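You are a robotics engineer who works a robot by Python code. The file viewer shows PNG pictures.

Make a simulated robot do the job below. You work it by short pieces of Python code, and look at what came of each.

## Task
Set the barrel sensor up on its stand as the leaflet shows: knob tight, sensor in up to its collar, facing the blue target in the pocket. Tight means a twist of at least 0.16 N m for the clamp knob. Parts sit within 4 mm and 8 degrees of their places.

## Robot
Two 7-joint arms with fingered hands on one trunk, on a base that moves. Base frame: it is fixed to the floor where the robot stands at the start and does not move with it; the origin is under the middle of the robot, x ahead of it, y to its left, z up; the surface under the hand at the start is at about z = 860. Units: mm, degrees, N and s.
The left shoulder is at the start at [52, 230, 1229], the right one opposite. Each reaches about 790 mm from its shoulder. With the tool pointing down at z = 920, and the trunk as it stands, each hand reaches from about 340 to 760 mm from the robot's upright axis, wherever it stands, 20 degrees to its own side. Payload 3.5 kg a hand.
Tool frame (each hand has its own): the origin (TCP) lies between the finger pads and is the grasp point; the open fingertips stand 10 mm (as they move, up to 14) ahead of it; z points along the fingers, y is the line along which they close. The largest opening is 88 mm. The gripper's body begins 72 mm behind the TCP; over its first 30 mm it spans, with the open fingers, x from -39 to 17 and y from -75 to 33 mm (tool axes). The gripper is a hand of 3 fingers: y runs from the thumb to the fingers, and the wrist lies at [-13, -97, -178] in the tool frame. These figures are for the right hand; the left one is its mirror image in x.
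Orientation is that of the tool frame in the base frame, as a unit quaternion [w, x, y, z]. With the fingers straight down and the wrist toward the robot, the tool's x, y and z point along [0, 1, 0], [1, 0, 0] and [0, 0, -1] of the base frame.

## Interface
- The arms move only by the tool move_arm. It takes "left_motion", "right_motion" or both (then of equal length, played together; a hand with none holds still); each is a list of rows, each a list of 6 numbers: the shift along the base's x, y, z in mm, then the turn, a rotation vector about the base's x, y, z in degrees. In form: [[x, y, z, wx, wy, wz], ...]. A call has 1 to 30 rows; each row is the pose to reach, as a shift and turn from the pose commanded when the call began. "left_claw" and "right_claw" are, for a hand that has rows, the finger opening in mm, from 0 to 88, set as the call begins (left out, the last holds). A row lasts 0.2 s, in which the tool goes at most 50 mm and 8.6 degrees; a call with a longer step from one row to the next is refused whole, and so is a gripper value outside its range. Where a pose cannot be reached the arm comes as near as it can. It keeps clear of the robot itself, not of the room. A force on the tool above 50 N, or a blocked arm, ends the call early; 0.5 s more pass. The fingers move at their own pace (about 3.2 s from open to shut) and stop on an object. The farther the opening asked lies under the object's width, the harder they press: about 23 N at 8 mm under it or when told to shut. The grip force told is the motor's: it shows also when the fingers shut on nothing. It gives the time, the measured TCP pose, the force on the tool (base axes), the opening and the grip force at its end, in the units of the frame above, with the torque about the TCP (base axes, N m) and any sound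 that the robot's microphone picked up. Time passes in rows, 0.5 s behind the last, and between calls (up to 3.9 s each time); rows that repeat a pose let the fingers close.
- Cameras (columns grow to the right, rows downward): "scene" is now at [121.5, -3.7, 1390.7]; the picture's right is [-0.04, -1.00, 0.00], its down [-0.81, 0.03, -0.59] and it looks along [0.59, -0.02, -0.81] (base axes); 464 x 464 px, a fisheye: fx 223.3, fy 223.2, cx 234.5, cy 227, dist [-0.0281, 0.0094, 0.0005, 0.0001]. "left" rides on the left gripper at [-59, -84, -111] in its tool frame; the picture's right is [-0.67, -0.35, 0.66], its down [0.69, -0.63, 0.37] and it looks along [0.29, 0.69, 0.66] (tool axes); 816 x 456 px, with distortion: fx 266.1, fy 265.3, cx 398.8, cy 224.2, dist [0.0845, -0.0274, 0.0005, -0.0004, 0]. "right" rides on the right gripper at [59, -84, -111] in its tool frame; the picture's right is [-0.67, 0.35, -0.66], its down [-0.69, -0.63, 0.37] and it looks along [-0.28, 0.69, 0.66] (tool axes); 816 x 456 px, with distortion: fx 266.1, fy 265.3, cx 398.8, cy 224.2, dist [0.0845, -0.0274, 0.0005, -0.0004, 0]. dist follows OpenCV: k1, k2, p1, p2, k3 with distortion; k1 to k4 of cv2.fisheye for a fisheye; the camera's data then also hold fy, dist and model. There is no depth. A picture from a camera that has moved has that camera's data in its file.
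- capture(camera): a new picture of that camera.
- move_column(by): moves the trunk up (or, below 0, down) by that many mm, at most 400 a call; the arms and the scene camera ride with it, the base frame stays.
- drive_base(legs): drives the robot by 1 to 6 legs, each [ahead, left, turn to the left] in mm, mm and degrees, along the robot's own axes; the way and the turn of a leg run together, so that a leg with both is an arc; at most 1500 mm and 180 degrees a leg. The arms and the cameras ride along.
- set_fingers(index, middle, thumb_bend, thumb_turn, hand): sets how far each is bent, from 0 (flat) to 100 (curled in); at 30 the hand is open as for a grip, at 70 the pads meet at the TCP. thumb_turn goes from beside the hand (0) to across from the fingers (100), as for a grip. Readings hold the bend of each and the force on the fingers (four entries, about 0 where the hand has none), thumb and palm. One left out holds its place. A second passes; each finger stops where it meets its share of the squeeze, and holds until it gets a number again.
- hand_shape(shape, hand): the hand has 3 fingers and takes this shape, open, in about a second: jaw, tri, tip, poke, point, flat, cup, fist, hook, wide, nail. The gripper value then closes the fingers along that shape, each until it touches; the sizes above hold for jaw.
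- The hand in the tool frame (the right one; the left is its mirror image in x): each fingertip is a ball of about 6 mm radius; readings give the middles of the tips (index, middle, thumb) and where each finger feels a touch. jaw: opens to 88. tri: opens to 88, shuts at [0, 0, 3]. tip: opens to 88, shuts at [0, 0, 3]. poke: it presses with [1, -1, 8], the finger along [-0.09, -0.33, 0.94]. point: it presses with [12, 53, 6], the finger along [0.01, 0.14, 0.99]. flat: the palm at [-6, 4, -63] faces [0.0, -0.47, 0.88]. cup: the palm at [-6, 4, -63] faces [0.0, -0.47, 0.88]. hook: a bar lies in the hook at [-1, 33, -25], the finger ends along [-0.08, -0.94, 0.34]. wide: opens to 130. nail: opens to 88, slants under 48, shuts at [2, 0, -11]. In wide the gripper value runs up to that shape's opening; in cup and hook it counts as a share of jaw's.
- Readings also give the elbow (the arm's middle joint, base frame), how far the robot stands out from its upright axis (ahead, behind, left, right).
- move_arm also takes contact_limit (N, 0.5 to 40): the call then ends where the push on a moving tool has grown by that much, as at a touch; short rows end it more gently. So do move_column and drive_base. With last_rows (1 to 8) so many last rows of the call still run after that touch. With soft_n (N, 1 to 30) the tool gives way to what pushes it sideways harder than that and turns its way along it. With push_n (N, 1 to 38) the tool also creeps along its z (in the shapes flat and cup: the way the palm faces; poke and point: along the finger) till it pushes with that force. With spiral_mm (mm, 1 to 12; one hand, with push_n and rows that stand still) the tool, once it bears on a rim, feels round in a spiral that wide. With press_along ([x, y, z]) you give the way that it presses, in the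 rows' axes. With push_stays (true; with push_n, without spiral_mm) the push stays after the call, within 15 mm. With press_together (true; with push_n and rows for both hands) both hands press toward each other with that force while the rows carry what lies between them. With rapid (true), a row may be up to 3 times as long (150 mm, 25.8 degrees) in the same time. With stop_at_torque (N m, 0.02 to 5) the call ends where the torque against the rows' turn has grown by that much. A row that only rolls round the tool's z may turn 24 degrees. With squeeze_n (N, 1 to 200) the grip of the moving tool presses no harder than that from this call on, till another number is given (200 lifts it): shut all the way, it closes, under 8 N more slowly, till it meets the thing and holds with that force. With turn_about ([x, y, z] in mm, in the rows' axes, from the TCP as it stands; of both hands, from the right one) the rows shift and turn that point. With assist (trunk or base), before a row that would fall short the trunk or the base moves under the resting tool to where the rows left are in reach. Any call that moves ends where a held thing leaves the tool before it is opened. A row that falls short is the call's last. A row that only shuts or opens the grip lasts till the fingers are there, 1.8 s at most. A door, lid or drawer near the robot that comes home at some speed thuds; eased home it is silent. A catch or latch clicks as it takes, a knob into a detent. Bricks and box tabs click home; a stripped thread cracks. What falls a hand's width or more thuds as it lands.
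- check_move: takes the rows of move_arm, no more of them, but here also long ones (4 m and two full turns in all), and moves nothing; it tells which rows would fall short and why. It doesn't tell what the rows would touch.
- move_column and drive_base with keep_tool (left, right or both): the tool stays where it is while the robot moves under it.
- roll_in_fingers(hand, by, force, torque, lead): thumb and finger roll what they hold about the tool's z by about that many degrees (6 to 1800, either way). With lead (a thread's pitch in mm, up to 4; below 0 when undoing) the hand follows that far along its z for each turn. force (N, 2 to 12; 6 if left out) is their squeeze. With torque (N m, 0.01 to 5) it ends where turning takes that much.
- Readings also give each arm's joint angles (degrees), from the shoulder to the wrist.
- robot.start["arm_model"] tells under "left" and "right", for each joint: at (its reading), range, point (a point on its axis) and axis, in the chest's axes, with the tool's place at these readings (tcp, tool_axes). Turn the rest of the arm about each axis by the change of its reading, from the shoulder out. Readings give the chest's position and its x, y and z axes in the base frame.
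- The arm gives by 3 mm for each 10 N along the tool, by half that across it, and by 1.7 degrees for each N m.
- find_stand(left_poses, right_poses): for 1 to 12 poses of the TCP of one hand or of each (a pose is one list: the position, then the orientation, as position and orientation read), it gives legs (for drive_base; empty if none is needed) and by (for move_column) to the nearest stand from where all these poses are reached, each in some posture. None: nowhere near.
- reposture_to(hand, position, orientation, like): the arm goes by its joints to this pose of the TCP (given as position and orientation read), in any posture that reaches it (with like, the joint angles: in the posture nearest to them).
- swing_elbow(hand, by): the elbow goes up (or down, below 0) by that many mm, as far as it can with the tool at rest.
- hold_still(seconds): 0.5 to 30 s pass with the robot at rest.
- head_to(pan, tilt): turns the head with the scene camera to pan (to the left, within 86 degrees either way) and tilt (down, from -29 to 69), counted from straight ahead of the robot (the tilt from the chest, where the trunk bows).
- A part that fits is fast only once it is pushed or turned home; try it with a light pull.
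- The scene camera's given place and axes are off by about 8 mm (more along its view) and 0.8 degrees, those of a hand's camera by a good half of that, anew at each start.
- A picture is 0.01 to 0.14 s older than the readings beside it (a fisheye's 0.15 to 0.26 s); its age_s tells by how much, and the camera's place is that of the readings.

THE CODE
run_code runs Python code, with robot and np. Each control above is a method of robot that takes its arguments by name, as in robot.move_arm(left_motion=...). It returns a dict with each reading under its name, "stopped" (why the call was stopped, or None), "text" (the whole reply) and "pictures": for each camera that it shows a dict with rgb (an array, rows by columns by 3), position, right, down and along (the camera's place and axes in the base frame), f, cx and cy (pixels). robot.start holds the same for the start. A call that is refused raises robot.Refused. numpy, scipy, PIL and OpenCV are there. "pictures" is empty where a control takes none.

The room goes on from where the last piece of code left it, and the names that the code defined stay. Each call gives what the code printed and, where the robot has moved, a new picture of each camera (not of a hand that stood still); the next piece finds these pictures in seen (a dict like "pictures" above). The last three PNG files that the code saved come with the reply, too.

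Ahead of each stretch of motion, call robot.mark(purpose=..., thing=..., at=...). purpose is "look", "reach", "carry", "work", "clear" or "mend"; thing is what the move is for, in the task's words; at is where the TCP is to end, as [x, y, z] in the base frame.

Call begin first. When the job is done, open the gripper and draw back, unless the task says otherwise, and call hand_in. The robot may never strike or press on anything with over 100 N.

Request:
begin()

```text
The code runs in /workdir/runs/start0.
t: 0.0
left_position: [536.4, 161.4, 1223.1]
left_orientation: [0.0, 0.707, 0.707, 0.0]
left_force: [-0.5, -0.6, 0.9]
left_torque: [-0.04, 0.02, 0.0]
left_opening: 87.4
left_grip_force: 0.0
left_shape: jaw
left_bend: [30.0, 30.0, 30.0, 97.0]
left_finger forces: [0.0, 0.0, 0.0, 0.1, 0.0, 0.1]
left_fingertips: [[-5.4, 49.1, 2.1], [9.3, 49.6, 2.1], [0.0, -50.1, 1.0]]
left_joint angles: [137.0, 64.0, -113.1, 99.2, 117.5, -70.1, 79.2]
left_elbow: [230.4, 376.5, 1425.7]
right_position: [421.3, -202.3, 1152.1]
right_orientation: [0.0, 0.707, 0.708, 0.0]
right_force: [0.4, 0.7, 0.1]
right_torque: [0.0, 0.0, -0.01]
right_opening: 87.7
right_grip_force: 0.0
right_shape: jaw
right_bend: [30.0, 30.0, 30.0, 97.0]
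right_finger forces: [0.1, 0.0, 0.1, 0.1, 0.1, 0.0]
right_fingertips: [[4.7, 49.1, 1.7], [-8.9, 49.3, 2.6], [0.6, -50.1, 1.6]]
right_joint angles: [92.3, 82.3, -60.4, 132.6, -132.7, 100.3, -136.9]
right_elbow: [215.3, -476.8, 1301.3]
trunk travel left (down, up): [-275.0, 179.0]
robot x, y, heading: [0.9, -1.1, 0.3]
stands out: [601.0, 230.0, 452.0, 543.0]
chest position: [-1.0, 0.5, 1199.2]
chest axes: [[0.996, 0.0, -0.0888], [0.0, 1.0, 0.0004], [0.0888, -0.0004, 0.996]]
head pan, tilt: [-2.1, 48.9]
at 0 s; pictures: scene, right, left
```

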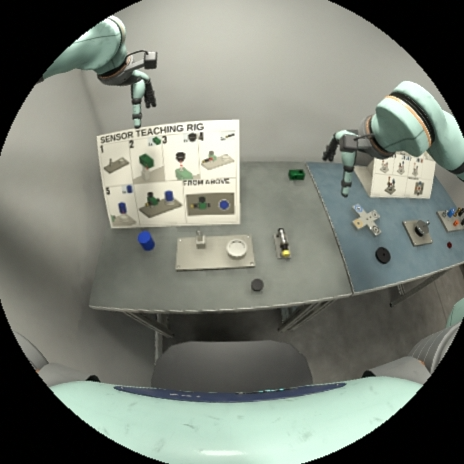

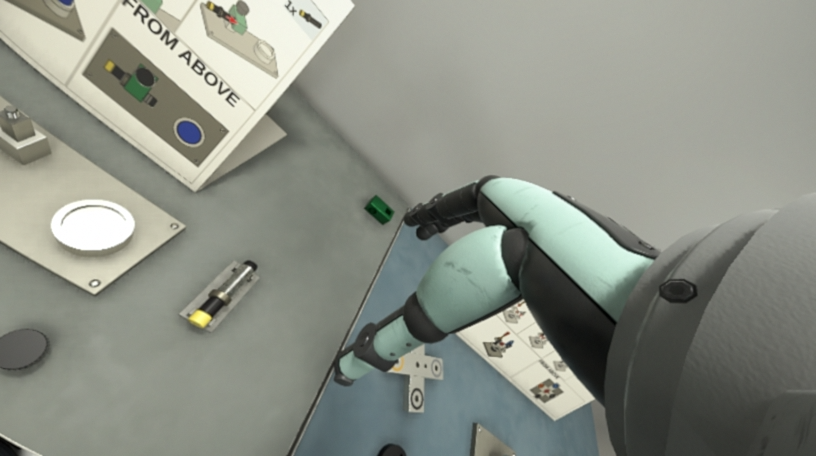

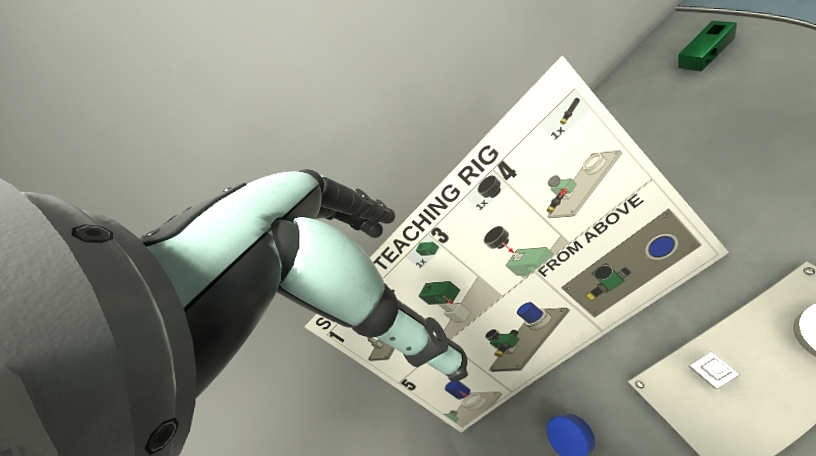

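```python
import cv2
from PIL import Image
print(robot.start.keys())
P=robot.start['pictures']
for k in P:
    print(k,{a:(b if a!='rgb' else b.shape) for a,b in P[k].items()})
def crop(pic,box,s,name):
    rgb=pic['rgb'] if isinstance(pic,dict) else pic
    im=Image.fromarray(np.asarray(rgb).astype(np.uint8)).crop(box)
    im=im.resize((int(im.width*s),int(im.height*s)),Image.LANCZOS); im.save(name)
crop(P['scene'],(90,110,250,240),7,'a.png')
crop(P['scene'],(120,150,330,310),5,'b.png')
crop(P['left'],(370,50,740,440),3,'c.png')
print(robot.start['arm_model'])
```

```text
dict_keys(['stopped', 'text', 't', 'left_position', 'left_orientation', 'left_force', 'left_torque', 'left_opening', 'left_grip_force', 'left_shape', 'left_bend', 'left_finger forces', 'left_fingertips', 'left_joint angles', 'left_elbow', 'right_position', 'right_orientation', 'right_force', 'right_torque', 'right_opening', 'right_grip_force', 'right_shape', 'right_bend', 'right_finger forces', 'right_fingertips', 'right_joint angles', 'right_elbow', 'trunk travel left (down, up)', 'robot x, y, heading', 'stands out', 'chest position', 'chest axes', 'head pan, tilt', 'pictures', 'arm_model'])
scene {'position': array([ 121.5,   -3.7, 1390.7]), 'right': array([-0.0371, -0.9993,  0.003 ]), 'down': array([-0.808 ,  0.0283, -0.5885]), 'along': array([ 0.5881, -0.0242, -0.8085]), 'f': 223.3, 'cx': 234.5, 'cy': 227.0, 'fy': 223.2, 'dist': array([-0.0281,  0.0094,  0.0005,  0.0001]), 'model': 'fisheye', 'age_s': 0.193, 'rgb': (464, 464, 3)}
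right {'position': array([ 338.5, -142.4, 1261.7]), 'right': array([ 0.3495, -0.67  ,  0.6549]), 'down': array([-0.6294, -0.6857, -0.3656]), 'along': array([ 0.694 , -0.2844, -0.6614]), 'f': 266.1, 'cx': 398.8, 'cy': 224.2, 'fy': 265.3, 'dist': array([ 0.0845, -0.0274,  0.0005, -0.0004,  0.    ]), 'model': 'radial', 'age_s': 0.116, 'rgb': (456, 816, 3)}
left {'position': array([ 454.1,  103.4, 1332.2]), 'right': array([-0.3483, -0.6696, -0.656 ]), 'down': array([-0.6298,  0.6855, -0.3654]), 'along': array([ 0.6944,  0.2858, -0.6604]), 'f': 266.1, 'cx': 398.8, 'cy': 224.2, 'fy': 265.3, 'dist': array([ 0.0845, -0.0274,  0.0005, -0.0004,  0.    ]), 'model': 'radial', 'age_s': 0.107, 'rgb': (456, 816, 3)}
{'left': {'at': [137.0, 64.01, -113.15, 99.19, 117.5, -70.1, 79.21], 'range': [[-66.0, 170.0], [-23.0, 147.0], [-147.0, 147.0], [2.0, 144.0], [-164.0, 164.0], [-164.0, 164.0], [-172.0, 172.0]], 'point': [[36.8, 173.4, 0.9], [50.3, 230.6, 33.9], [92.3, 280.2, 96.6], [211.8, 376.7, 243.9], [288.9, 321.0, 256.3], [417.4, 176.0, 240.2], [454.4, 176.0, 199.5]], 'axis': [[0.0007, -0.9554, -0.2952], [-0.7331, -0.2013, 0.6497], [-0.4649, -0.5489, -0.6947], [0.4789, 0.504, -0.7188], [-0.6609, 0.7459, 0.0827], [-0.9659, -0.1629, -0.2014], [-0.6722, -0.0001, 0.7403]], 'slides': [False, False, False, False, False, False, False], 'tcp': [530.1, 163.3, 72.0], 'tool_axes': [[-0.0007, 1.0, -0.0006], [0.9958, 0.0008, 0.0913], [0.0913, -0.0005, -0.9958]]}, 'right': {'at': [92.27, 82.27, -60.38, 132.65, -132.7, 100.34, -136.88], 'range': [[-66.0, 170.0], [-23.0, 147.0], [-147.0, 147.0], [2.0, 144.0], [-164.0, 164.0], [-164.0, 164.0], [-172.0, 172.0]], 'point': [[36.8, -172.6, 1.1], [56.6, -233.8, 20.9], [94.6, -311.7, 46.7], [205.3, -478.7, 118.3], [254.8, -399.7, 141.0], [309.2, -214.0, 159.9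], [346.1, -214.0, 119.1]], 'axis': [[-0.0008, -0.9552, 0.2959], [0.0422, -0.2956, -0.9544], [0.4202, -0.8614, 0.2854], [-0.4846, 0.0529, 0.8731], [0.2796, 0.9552, 0.0973], [-0.103, 0.6321, -0.768], [0.6712, 0.0, -0.7413]], 'slides': [False, False, False, False, False, False, False], 'tcp': [421.7, -201.3, -8.5], 'tool_axes': [[0.0001, 1.0, 0.0001], [0.996, -0.0001, 0.0899], [0.0899, 0.0001, -0.996]]}}
at 0 s; pictures: a.png, b.png, c.png
```

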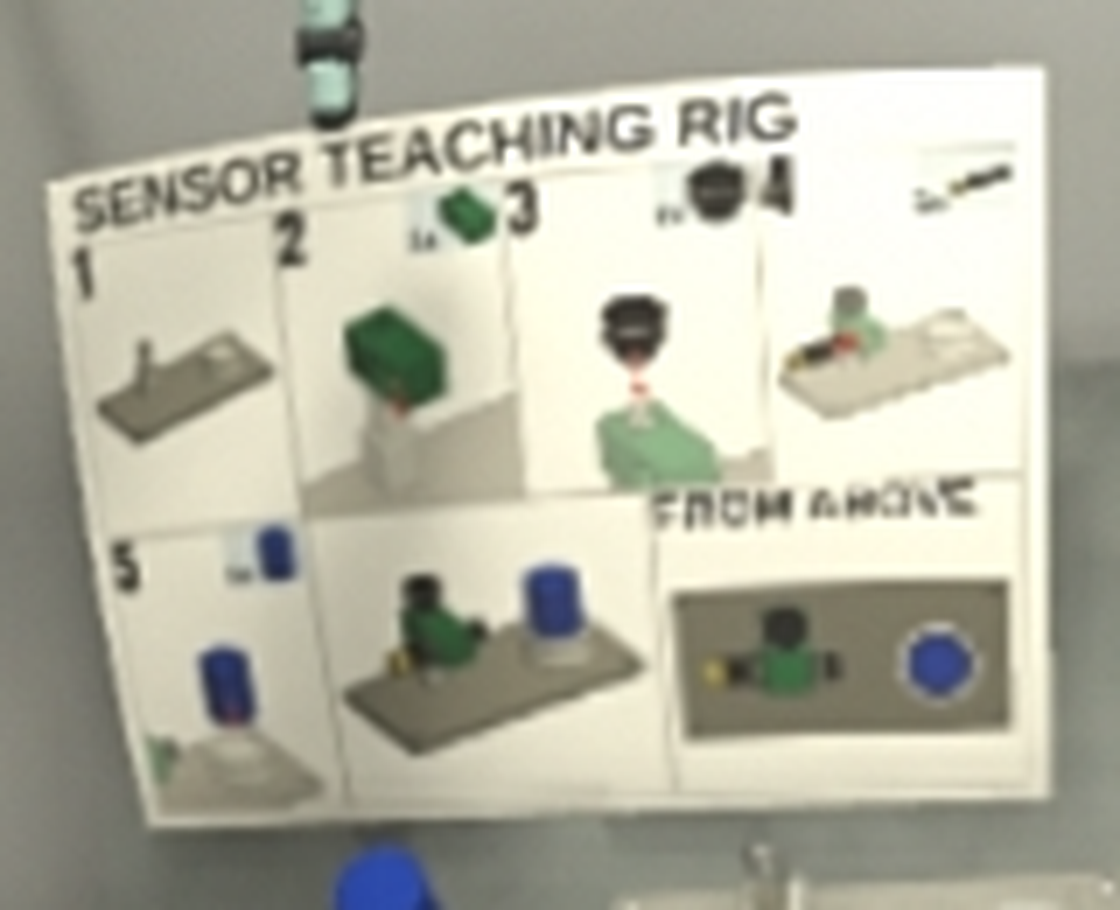

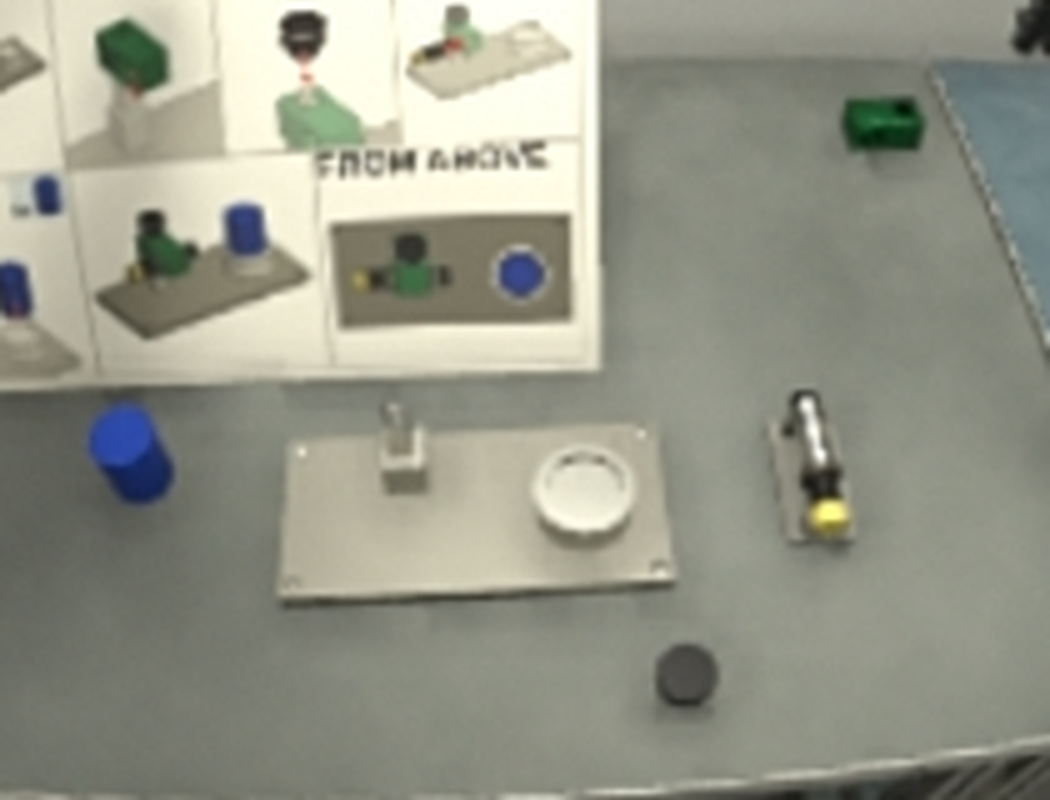

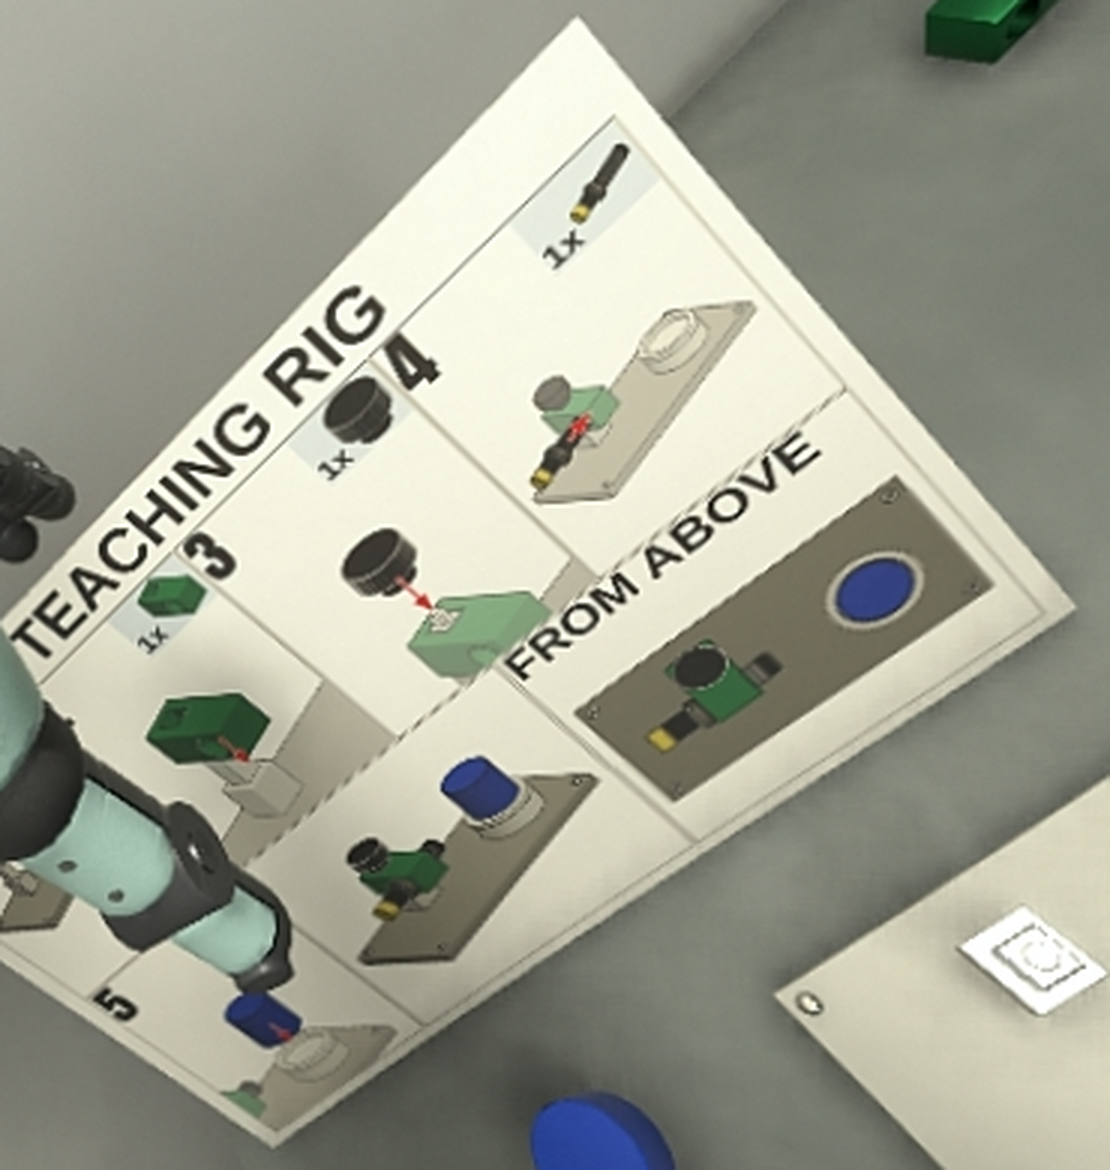

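```python
from scipy.spatial.transform import Rotation as Rot
from scipy.optimize import least_squares
from PIL import ImageDraw
def Kmat(p): return np.array([[p['f'],0,p['cx']],[0,p['fy'],p['cy']],[0,0,1.]])
def Rc(p):
    M=np.array([p['right'],p['down'],p['along']]).T
    u,s,vt=np.linalg.svd(M); return u@vt
def proj(p,X):
    X=np.atleast_2d(np.array(X,float))
    c=(X-p['position'])@Rc(p)
    d=p['dist']
    if p['model']=='fisheye':
        r=np.hypot(c[:,0],c[:,1]); th=np.arctan2(r,c[:,2])
        td=th*(1+d[0]*th**2+d[1]*th**4+d[2]*th**6+d[3]*th**8)
        x=td*c[:,0]/np.maximum(r,1e-9); y=td*c[:,1]/np.maximum(r,1e-9)
    else:
        a=c[:,0]/c[:,2]; b=c[:,1]/c[:,2]; r2=a*a+b*b
        k=1+d[0]*r2+d[1]*r2**2+d[4]*r2**3
        x=a*k+2*d[2]*a*b+d[3]*(r2+2*a*a); y=b*k+d[2]*(r2+2*b*b)+2*d[3]*a*b
    return np.stack([p['f']*x+p['cx'],p['fy']*y+p['cy']],1)
def ray(p,uv):
    x=(uv[0]-p['cx'])/p['f']; y=(uv[1]-p['cy'])/p['fy']; d=p['dist']
    if p['model']=='fisheye':
        td=np.hypot(x,y); th=td
        for _ in range(30): th=td/(1+d[0]*th**2+d[1]*th**4+d[2]*th**6+d[3]*th**8)
        v=np.array([np.sin(th)*x/max(td,1e-9),np.sin(th)*y/max(td,1e-9),np.cos(th)])
    else:
        a,b=x,y
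        for _ in range(60):
            r2=a*a+b*b; k=1+d[0]*r2+d[1]*r2**2
            a,b=(x-(2*d[2]*a*b+d[3]*(r2+2*a*a)))/k,(y-(d[2]*(r2+2*b*b)+2*d[3]*a*b))/k
        v=np.array([a,b,1.]); v/=np.linalg.norm(v)
    return Rc(p)@v
def onz(p,uv,z):
    v=ray(p,uv); return p['position']+v*(z-p['position'][2])/v[2]
def tri(*obs):
    A=np.zeros((3,3)); b=np.zeros(3)
    for p,uv in obs:
        v=ray(p,uv); M=np.eye(3)-np.outer(v,v); A+=M; b+=M@p['position']
    X=np.linalg.solve(A,b)
    return X,[np.round(proj(p,X)[0]-uv,1) for p,uv in obs]
def zoom(pic,box,s,name,step=10,pts=None,lines=None,gamma=1.0):
    rgb=np.asarray(pic['rgb']).astype(float)
    rgb=(255*(rgb/255)**gamma).clip(0,255).astype(np.uint8)
    im=Image.fromarray(rgb).crop(box); im=im.resize((int(im.width*s),int(im.height*s)),Image.BICUBIC)
    d=ImageDraw.Draw(im)
    T=lambda u,v:((u-box[0]+.5)*s,(v-box[1]+.5)*s)
    if step:
        for u in range((box[0]//step+1)*step,box[2],step):
            x=T(u,0)[0]; d.line([x,0,x,8],fill=(255,0,0)); d.text((x+2,8),str(u),fill=(255,0,0))
            for v in range((box[1]//step+1)*step,box[3],step):
                y=T(0,v)[1]; d.line([x-1,y,x+1,y],fill=(255,0,0)); d.line([x,y-1,x,y+1],fill=(255,0,0))
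        for v in range((box[1]//step+1)*step,box[3],step):
            y=T(0,v)[1]; d.line([0,y,8,y],fill=(255,0,0)); d.text((10,y-4),str(v),fill=(255,0,0))
    if pts is not None:
        for u,v in proj(pic,pts):
            x,y=T(u,v); d.ellipse([x-2,y-2,x+2,y+2],outline=(0,255,255))
    if lines is not None:
        for L in lines:
            q=proj(pic,L); d.line([T(*a) for a in q],fill=(255,0,255))
    if name: im.save(name)
    return im
def cap(cam,n=1):
    ps=[robot.capture(camera=cam)['pictures'][cam] for _ in range(n)]
    p=dict(ps[-1]); p['rgb']=np.mean([np.asarray(q['rgb'],float) for q in ps],0)
    return p
np.set_printoptions(precision=2,suppress=True)
S0=cap('scene',4); R0=cap('right',4); L0=cap('left',4)
zoom(R0,(0,80,270,390),4,'a.png',step=20)
zoom(L0,(660,5,760,85),10,'b.png',gamma=0.7)
zoom(S0,(130,160,320,300),6,'c.png')
```

```text
at 0 s; pictures: a.png, b.png, c.png
```

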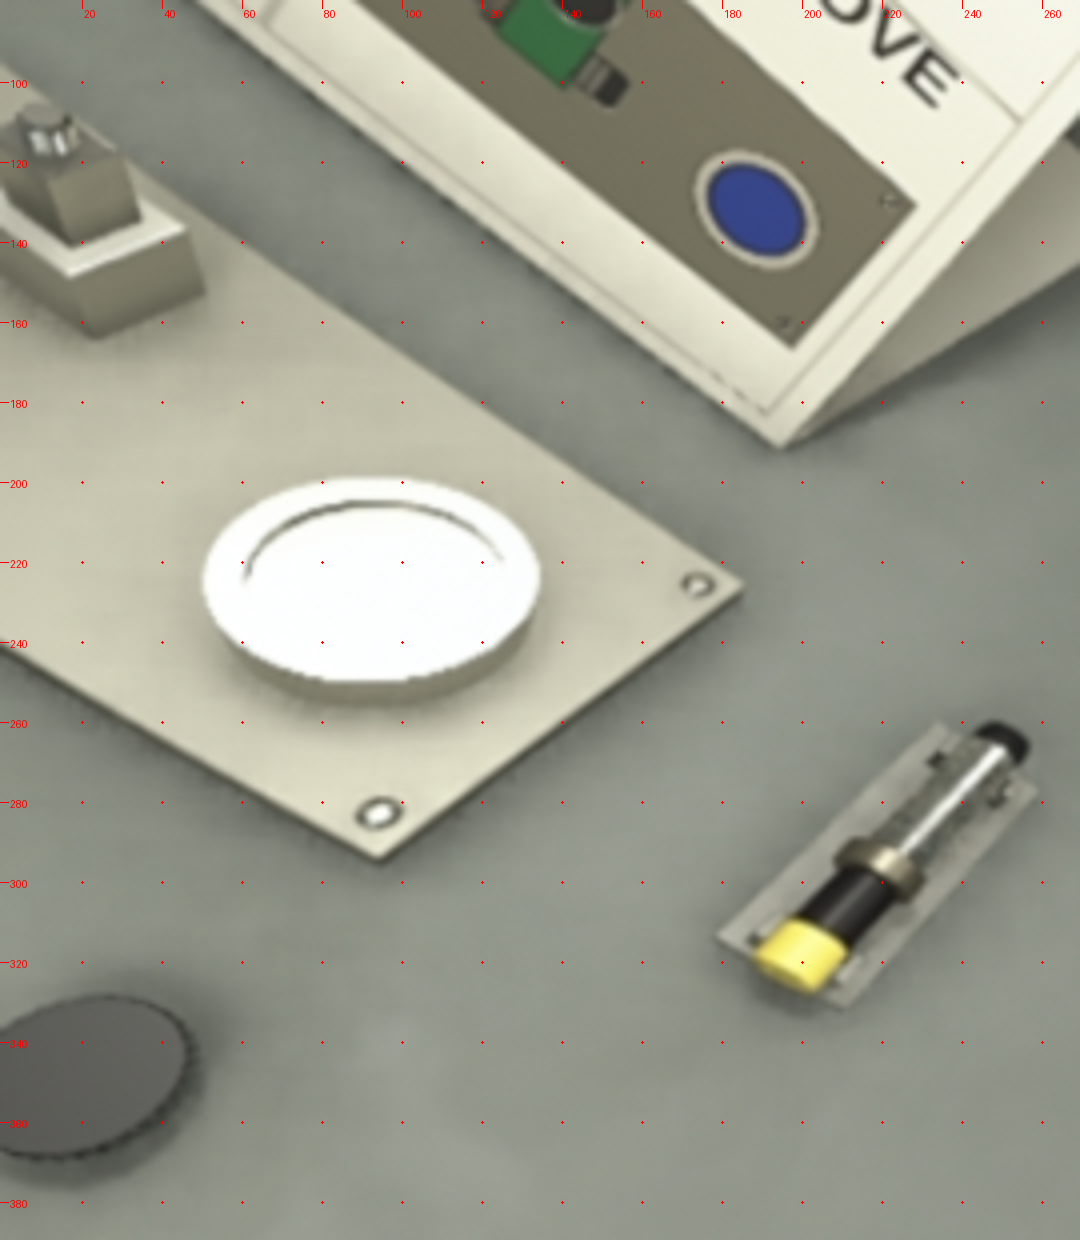

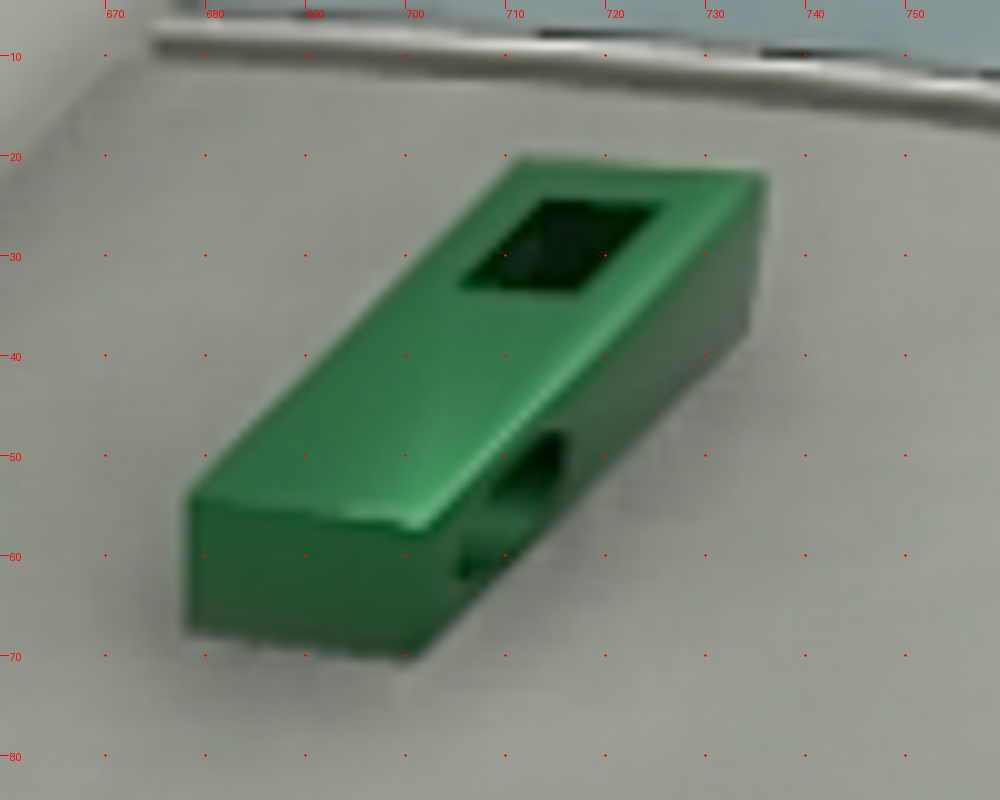

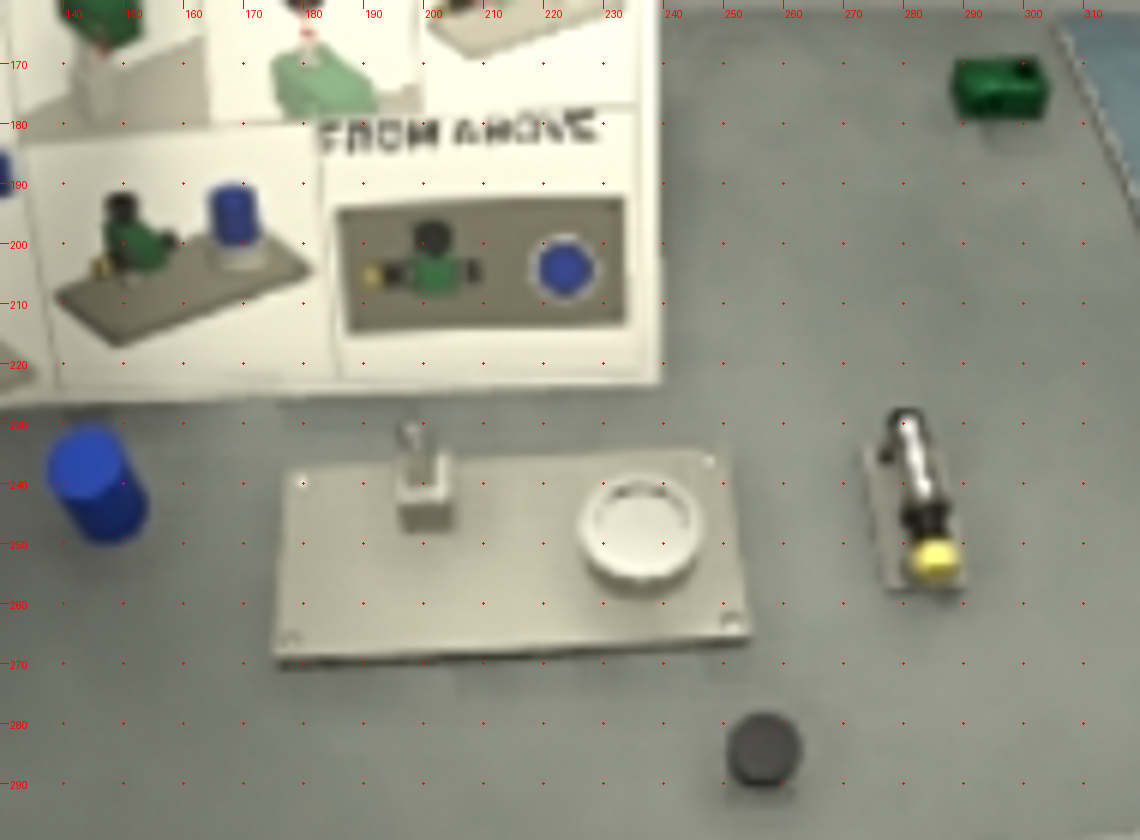

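```python
zoom(L0,(620,250,816,456),6,'a.png')
zoom(R0,(355,185,405,235),18,'b.png',gamma=0.7)
zoom(R0,(170,250,270,345),11,'c.png',gamma=0.8)
```

```text
at 0 s; pictures: a.png, b.png, c.png
```

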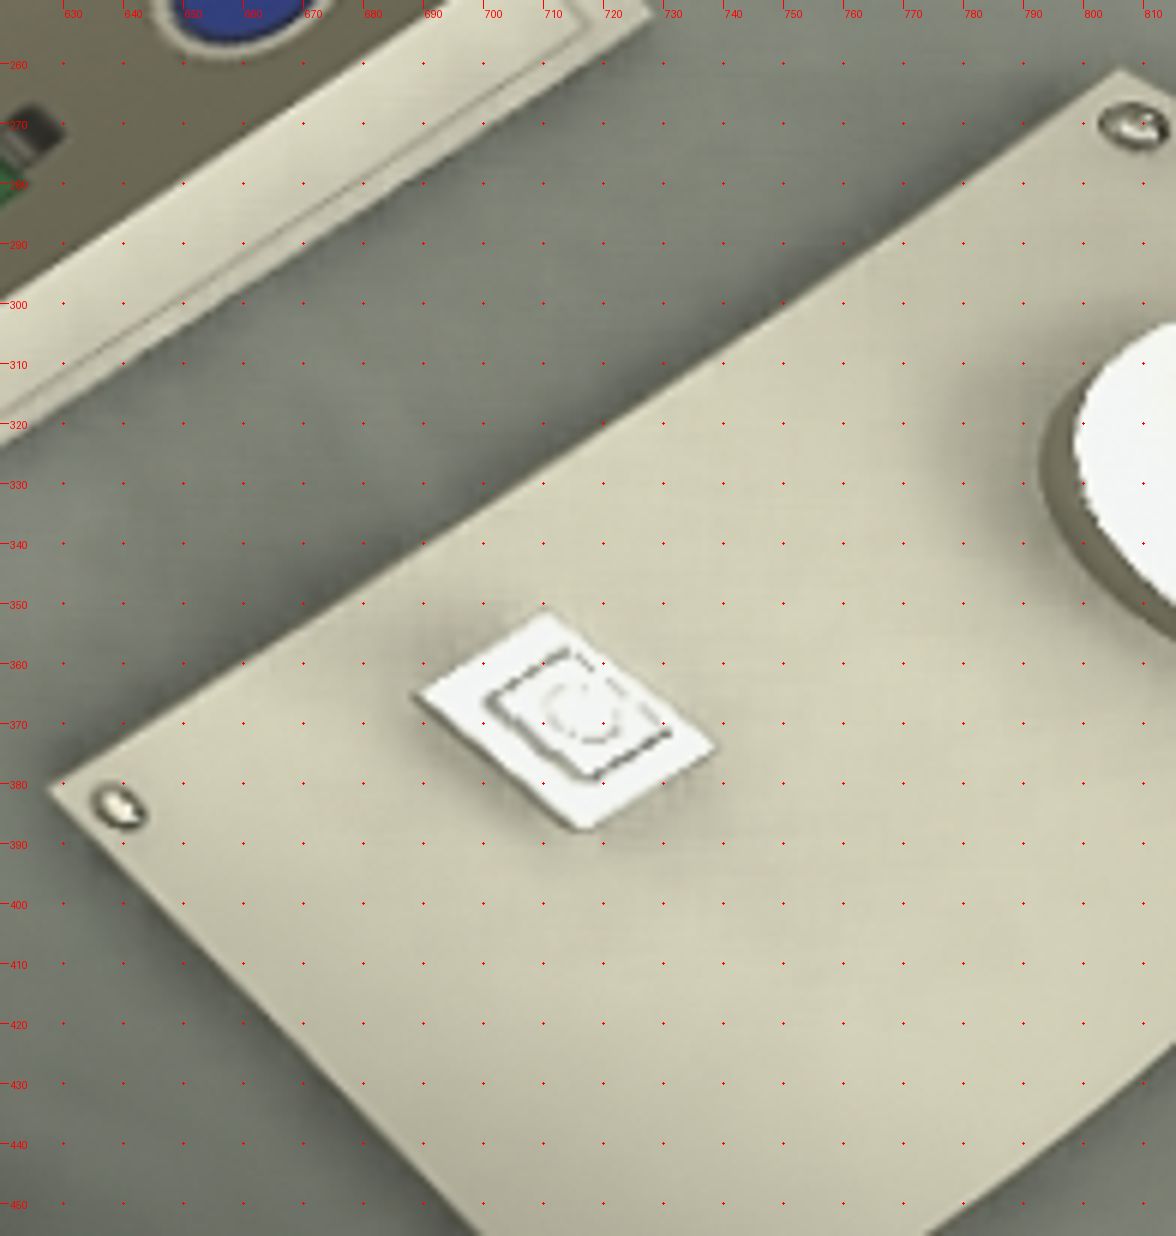

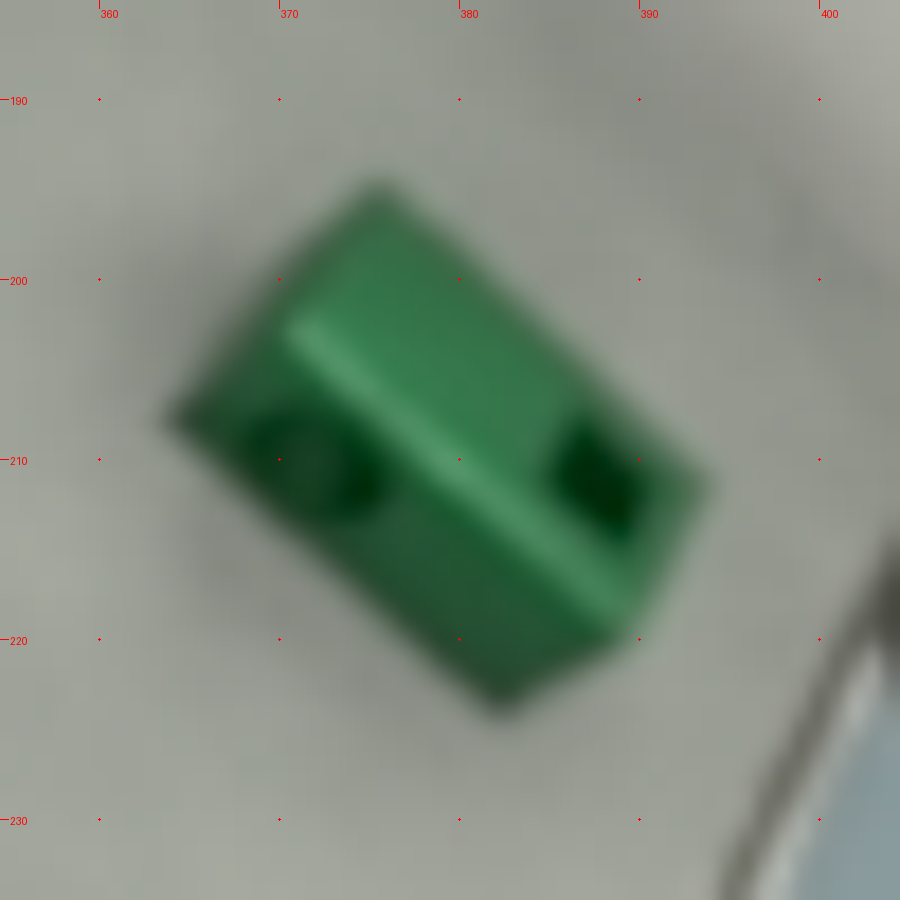

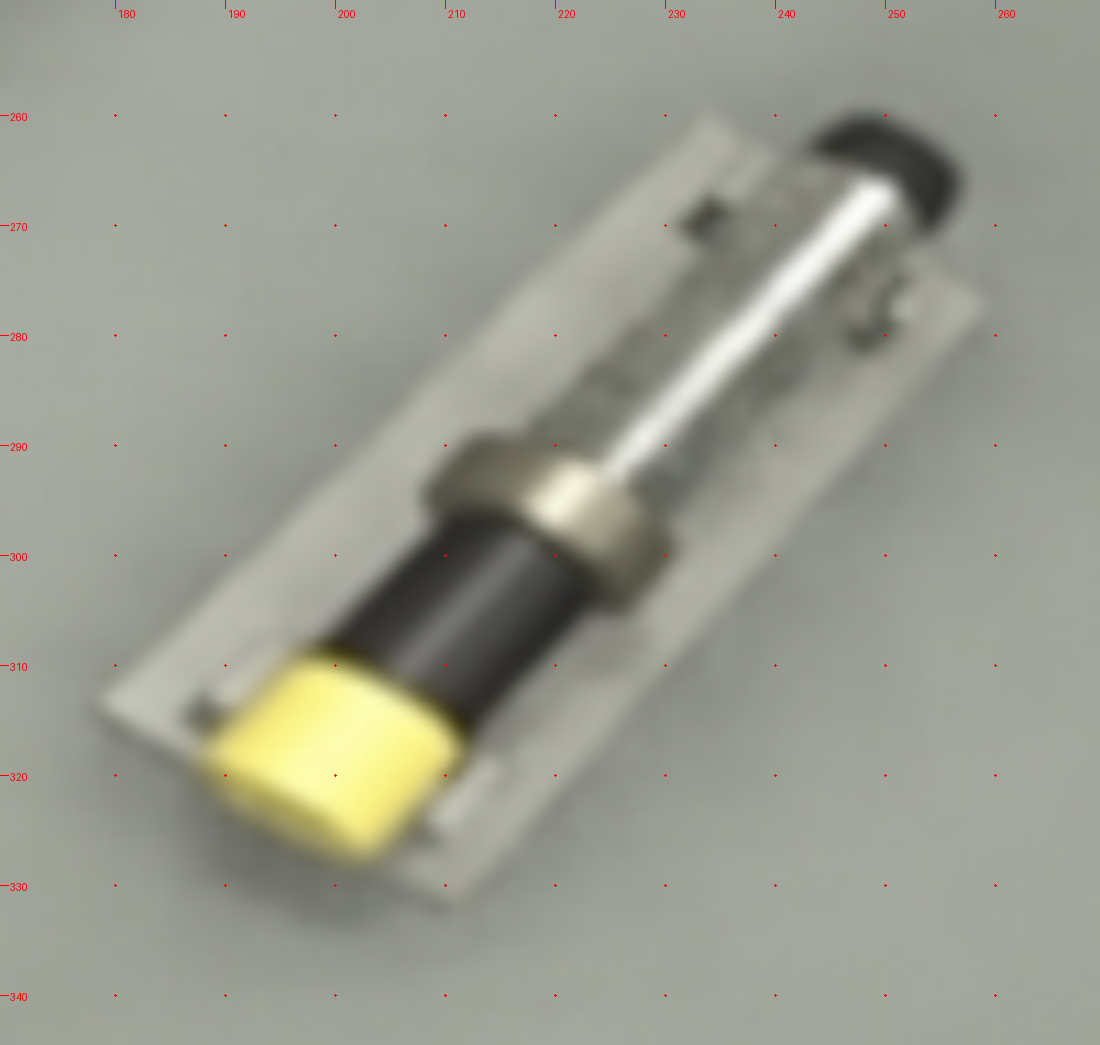

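```python
O={
'plate_far_right':[(L0,(806.2,260.8)),(R0,(186,226)),(S0,(250.5,234))],
'screw_far_right':[(L0,(808.5,270.5)),(R0,(173.8,225.5)),(S0,(247.7,236.3))],
'plate_far_left':[(L0,(627,381)),(S0,(177.2,237.3))],
'screw_far_left':[(L0,(639.2,383.8)),(S0,(179.8,239.6))],
'plate_near_right':[(R0,(94,294)),(S0,(254.6,265.6))],
'screw_near_right':[(R0,(94,282.7)),(S0,(251.5,263))],
'stud_top':[(L0,(716.5,368.3)),(R0,(10.5,108.5)),(S0,(198,231))],
'shoulder_nr':[(L0,(739,374)),(R0,(17,148.5)),(S0,(204.5,243.3))],
'shoulder_fr':[(L0,(710.5,351)),(R0,(46,136.5))],
'clamp_top_far_left':[(L0,(678.3,54)),(R0,(375.5,194))],
'clamp_top_near_left':[(L0,(701.5,57.5)),(R0,(370,203))],
'clamp_top_far_right':[(L0,(711,20)),(R0,(394.3,211.3))],
'clamp_top_near_right':[(L0,(736.3,22)),(R0,(389.3,220.3))],
'clamp_bot_near_left':[(L0,(700.7,70.5)),(R0,(363.3,207.7))],
'clamp_bot_near_right':[(L0,(734.3,38)),(R0,(382.3,224.7))],
'leaf_bot_right':[(L0,(728.5,252)),(R0,(194.5,191)),(S0,(239.7,223.5))],
'leaf_top_right':[(L0,(562,55)),(R0,(354,4)),(S0,(239,119))],
'leaf_top_left':[(L0,(304,326)),(S0,(96,135.5))],
'leaf_bot_left':[(L0,(461,432)),(S0,(110.5,228))],
'pocket_top':[(R0,(92.5,224)),(S0,(236.2,247.3))],
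'knob_top':[(R0,(20,348.5)),(S0,(256.9,284.3))],
'sensor_yellow':[(R0,(200.5,318.5)),(S0,(285.3,252.6))],
'sensor_tip':[(R0,(250,265)),(S0,(280.3,229.5))],
'target_top':[(L0,(569,440)),(S0,(144,236.3))],
}
for k,v in O.items():
    X,e=tri(*v); print(k,X,e)
print(onz(S0,(175,269.5),864))
zoom(L0,(400,50,740,440),3.5,'a.png',step=0)
zoom(R0,(0,0,360,200),4,'b.png',step=0)
```

```text
plate_far_right [483.66 -65.42 858.72] [array([-0.5,  1.7]), array([0.4, 0.8]), array([ 0.1, -0.5])]
screw_far_right [475.76 -57.47 859.6 ] [array([-0.9,  2.5]), array([0.5, 0.7]), array([ 0.4, -0.6])]
plate_far_left [473.67 146.28 864.24] [array([-0.5,  0.7]), array([ 0.3, -0.1])]
screw_far_left [466.78 138.25 862.34] [array([-0.5,  0.6]), array([ 0.3, -0.1])]
plate_near_right [383.38 -68.13 853.32] [array([0.1, 1. ]), array([-0.3, -0.2])]
screw_near_right [390.55 -60.08 855.6 ] [array([0.1, 1.1]), array([-0.3, -0.3])]
stud_top [449.44  74.97 928.25] [array([-1.,  1.]), array([-0.4,  0.5]), array([ 0.4, -0.3])]
shoulder_nr [437.81  62.81 889.53] [array([-0.8,  1.5]), array([-0.1,  2.2]), array([ 0.1, -0.8])]
shoulder_fr [461.68  62.85 894.47] [array([0.3, 0.6]), array([ 0.8, -0. ])]
clamp_top_far_left [ 759.75 -227.57  875.07] [array([0.1, 0.8]), array([ 0.5, -0.2])]
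clamp_top_near_left [ 730.77 -230.19  873.09] [array([0.1, 1. ]), array([ 0.6, -0.2])]
clamp_top_far_right [ 767.41 -285.79  872.41] [array([0.1, 0.9]), array([ 0.5, -0.2])]
clamp_top_near_right [ 735.85 -286.88  873.13] [array([0.2, 1.4]), array([ 0.8, -0.2])]
clamp_bot_near_left [ 730.39 -229.86  848.72] [array([0.1, 0.7]), array([ 0.5, -0.1])]
clamp_bot_near_right [ 736.46 -287.34  845.89] [array([0.1, 0.5]), array([ 0.3, -0.1])]
leaf_bot_right [527.34 -35.49 853.41] [array([0. , 1.4]), array([0.6, 1.4]), array([-0.2, -0.7])]
leaf_top_right [ 679.5   -34.   1118.81] [array([ 2.2, -0.7]), array([1.3, 2.3]), array([-1.2, -0.4])]
leaf_top_left [ 665.52  386.88 1124.47] [array([ 0.1, -0. ]), array([-0., -0.])]
leaf_bot_left [516.18 386.89 861.9 ] [array([-0.3,  0.3]), array([0.2, 0. ])]
pocket_top [425.57 -20.46 881.88] [array([-0. ,  0.8]), array([-0.2, -0.2])]
knob_top [325.94 -69.25 860.45] [array([0.1, 0.6]), array([-0.2, -0.1])]
sensor_yellow [ 410.75 -154.95  867.39] [array([0. , 0.2]), array([-0.1, -0. ])]
sensor_tip [ 486.63 -151.05  871.05] [array([0.1, 0.8]), array([-0.3, -0.2])]
target_top [453.59 234.57 902.21] [array([-0.1,  0.2]), array([ 0.1, -0. ])]
[370.78 143.33 864.  ]
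at 0 s; pictures: a.png, b.png
```

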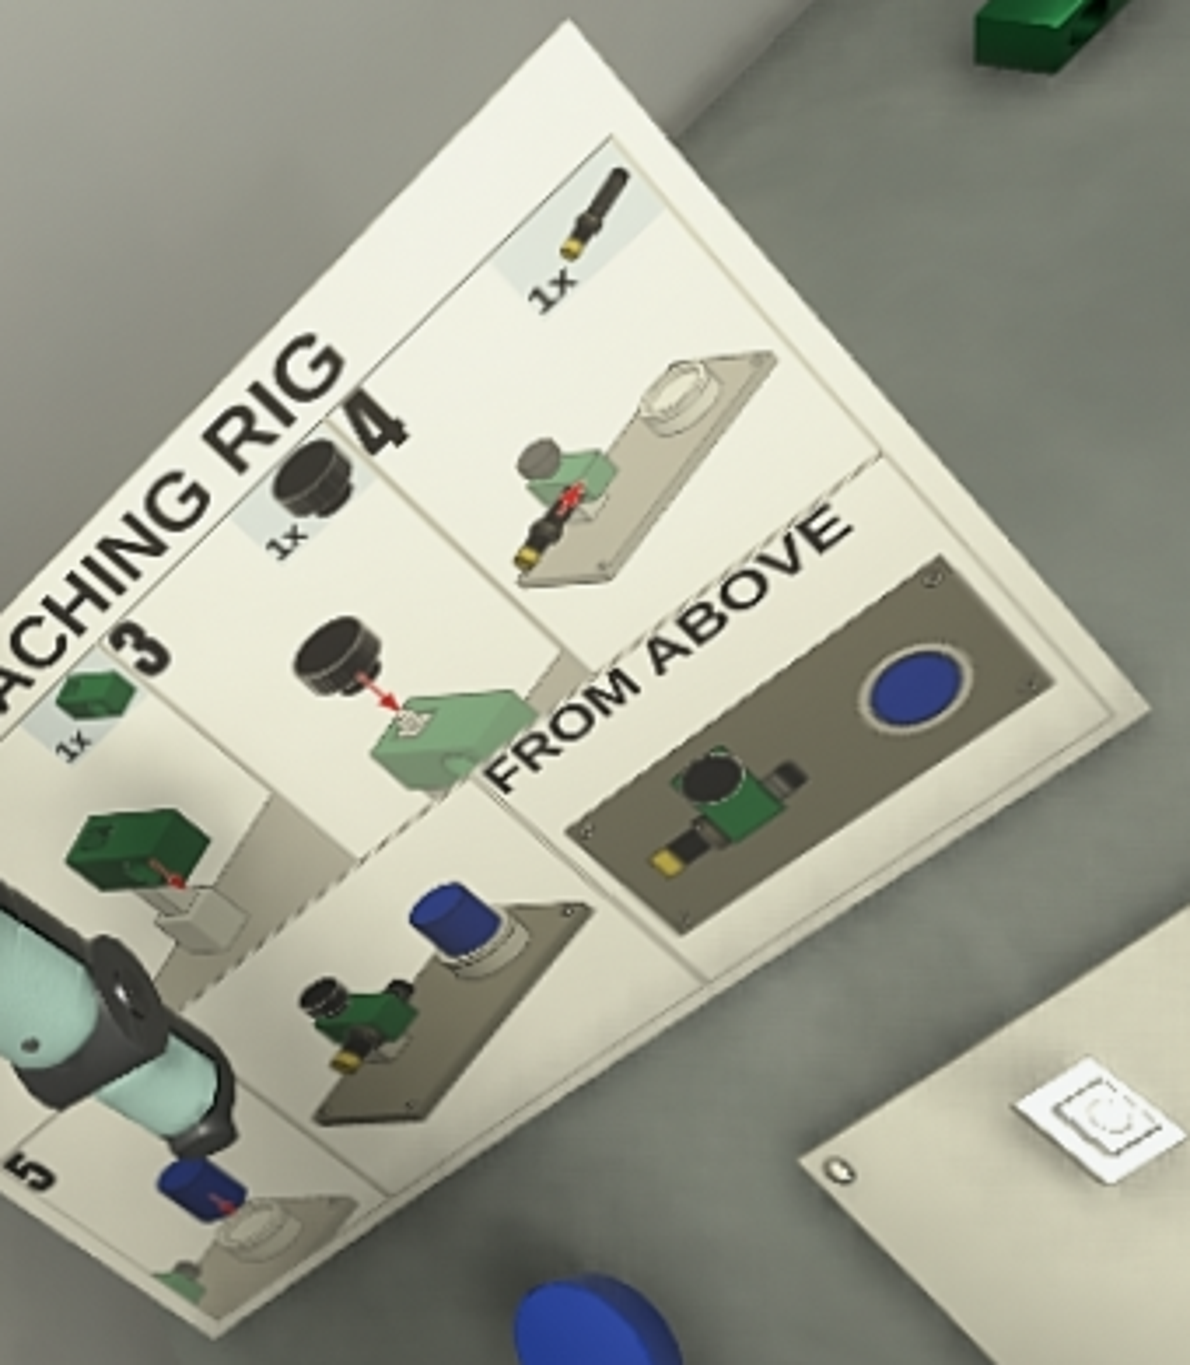

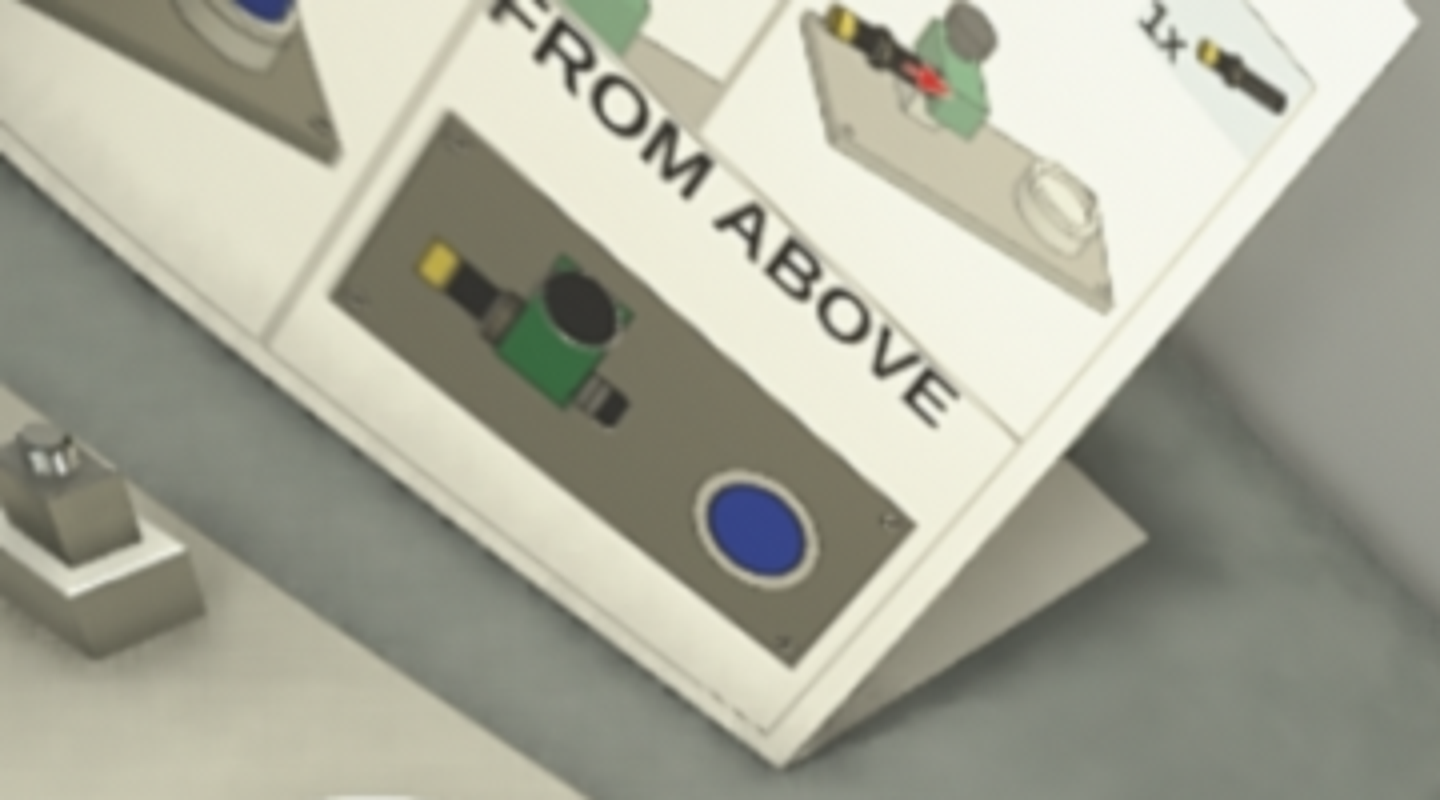

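```python
R_down=Rot.from_matrix(np.array([[0,1,0],[1,0,0],[0,0,-1.]]).T)
def Ry(yaw): return Rot.from_euler('z',yaw,degrees=True)*R_down
def q_of(R): 
    q=R.as_quat(); return [q[3],q[0],q[1],q[2]]
def R_of(q): return Rot.from_quat([q[1],q[2],q[3],q[0]])
def pose(p,yaw): return [float(a) for a in list(p)+q_of(Ry(yaw))]
RP={'A':pose((750,-268,865),6),'A2':pose((750,-268,930),6),'B':pose((447,75,905),91),'B2':pose((447,75,960),91),'C':pose((326,-69,870),90),'D':pose((449,75,935),110),'D2':pose((449,75,935),10),'E':pose((425,-154,870),92),'F':pose((424,180,905),1),'F2':pose((424,112,905),1)}
LP={'G':pose((453,234,895),-45),'H':pose((425,-20,915),-45)}
for k,v in RP.items(): print(k,robot.find_stand(right_poses=[v])['text'])
for k,v in LP.items(): print(k,robot.find_stand(left_poses=[v])['text'])
print(robot.find_stand(right_poses=list(RP.values()),left_poses=list(LP.values()))['text'])
print(robot.check_move(right_motion=[[750-421.3,-268+202.3,960-1152.1,0,0,6],[750-421.3,-268+202.3,865-1152.1,0,0,6]])['text'])
```

```text
A legs: [[75.0, 0.0, 0.0]]
by: -200.0
A2 legs: [[150.0, 0.0, 0.0]]
by: 0.0
B legs: []
by: 0.0
B2 legs: []
by: 0.0
C legs: []
by: 0.0
D legs: []
by: -100.0
D2 legs: []
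by: 0.0
E legs: []
by: 0.0
F legs: []
by: -100.0
F2 legs: []
by: 0.0
G legs: []
by: 0.0
H legs: []
by: 0.0
legs: [[75.0, -75.0, 0.0], [0.0, 0.0, 15.0]]
by: 0.0
right hand would fall short: row 1, 2 (row 1: joint 7 at its end (1 is at the shoulder); short by 45.0 mm and 1.0 degrees; the last pose is in reach with the trunk moved by -150.0 mm; with assist the robot looks for a place from which the rows are in reach)
right fingertips at the last pose, as now bent (base frame): [[797.0, -257.0, 864.0], [800.0, -271.0, 863.0], [699.0, -273.0, 865.0]]
at 0 s; pictures: scene
```

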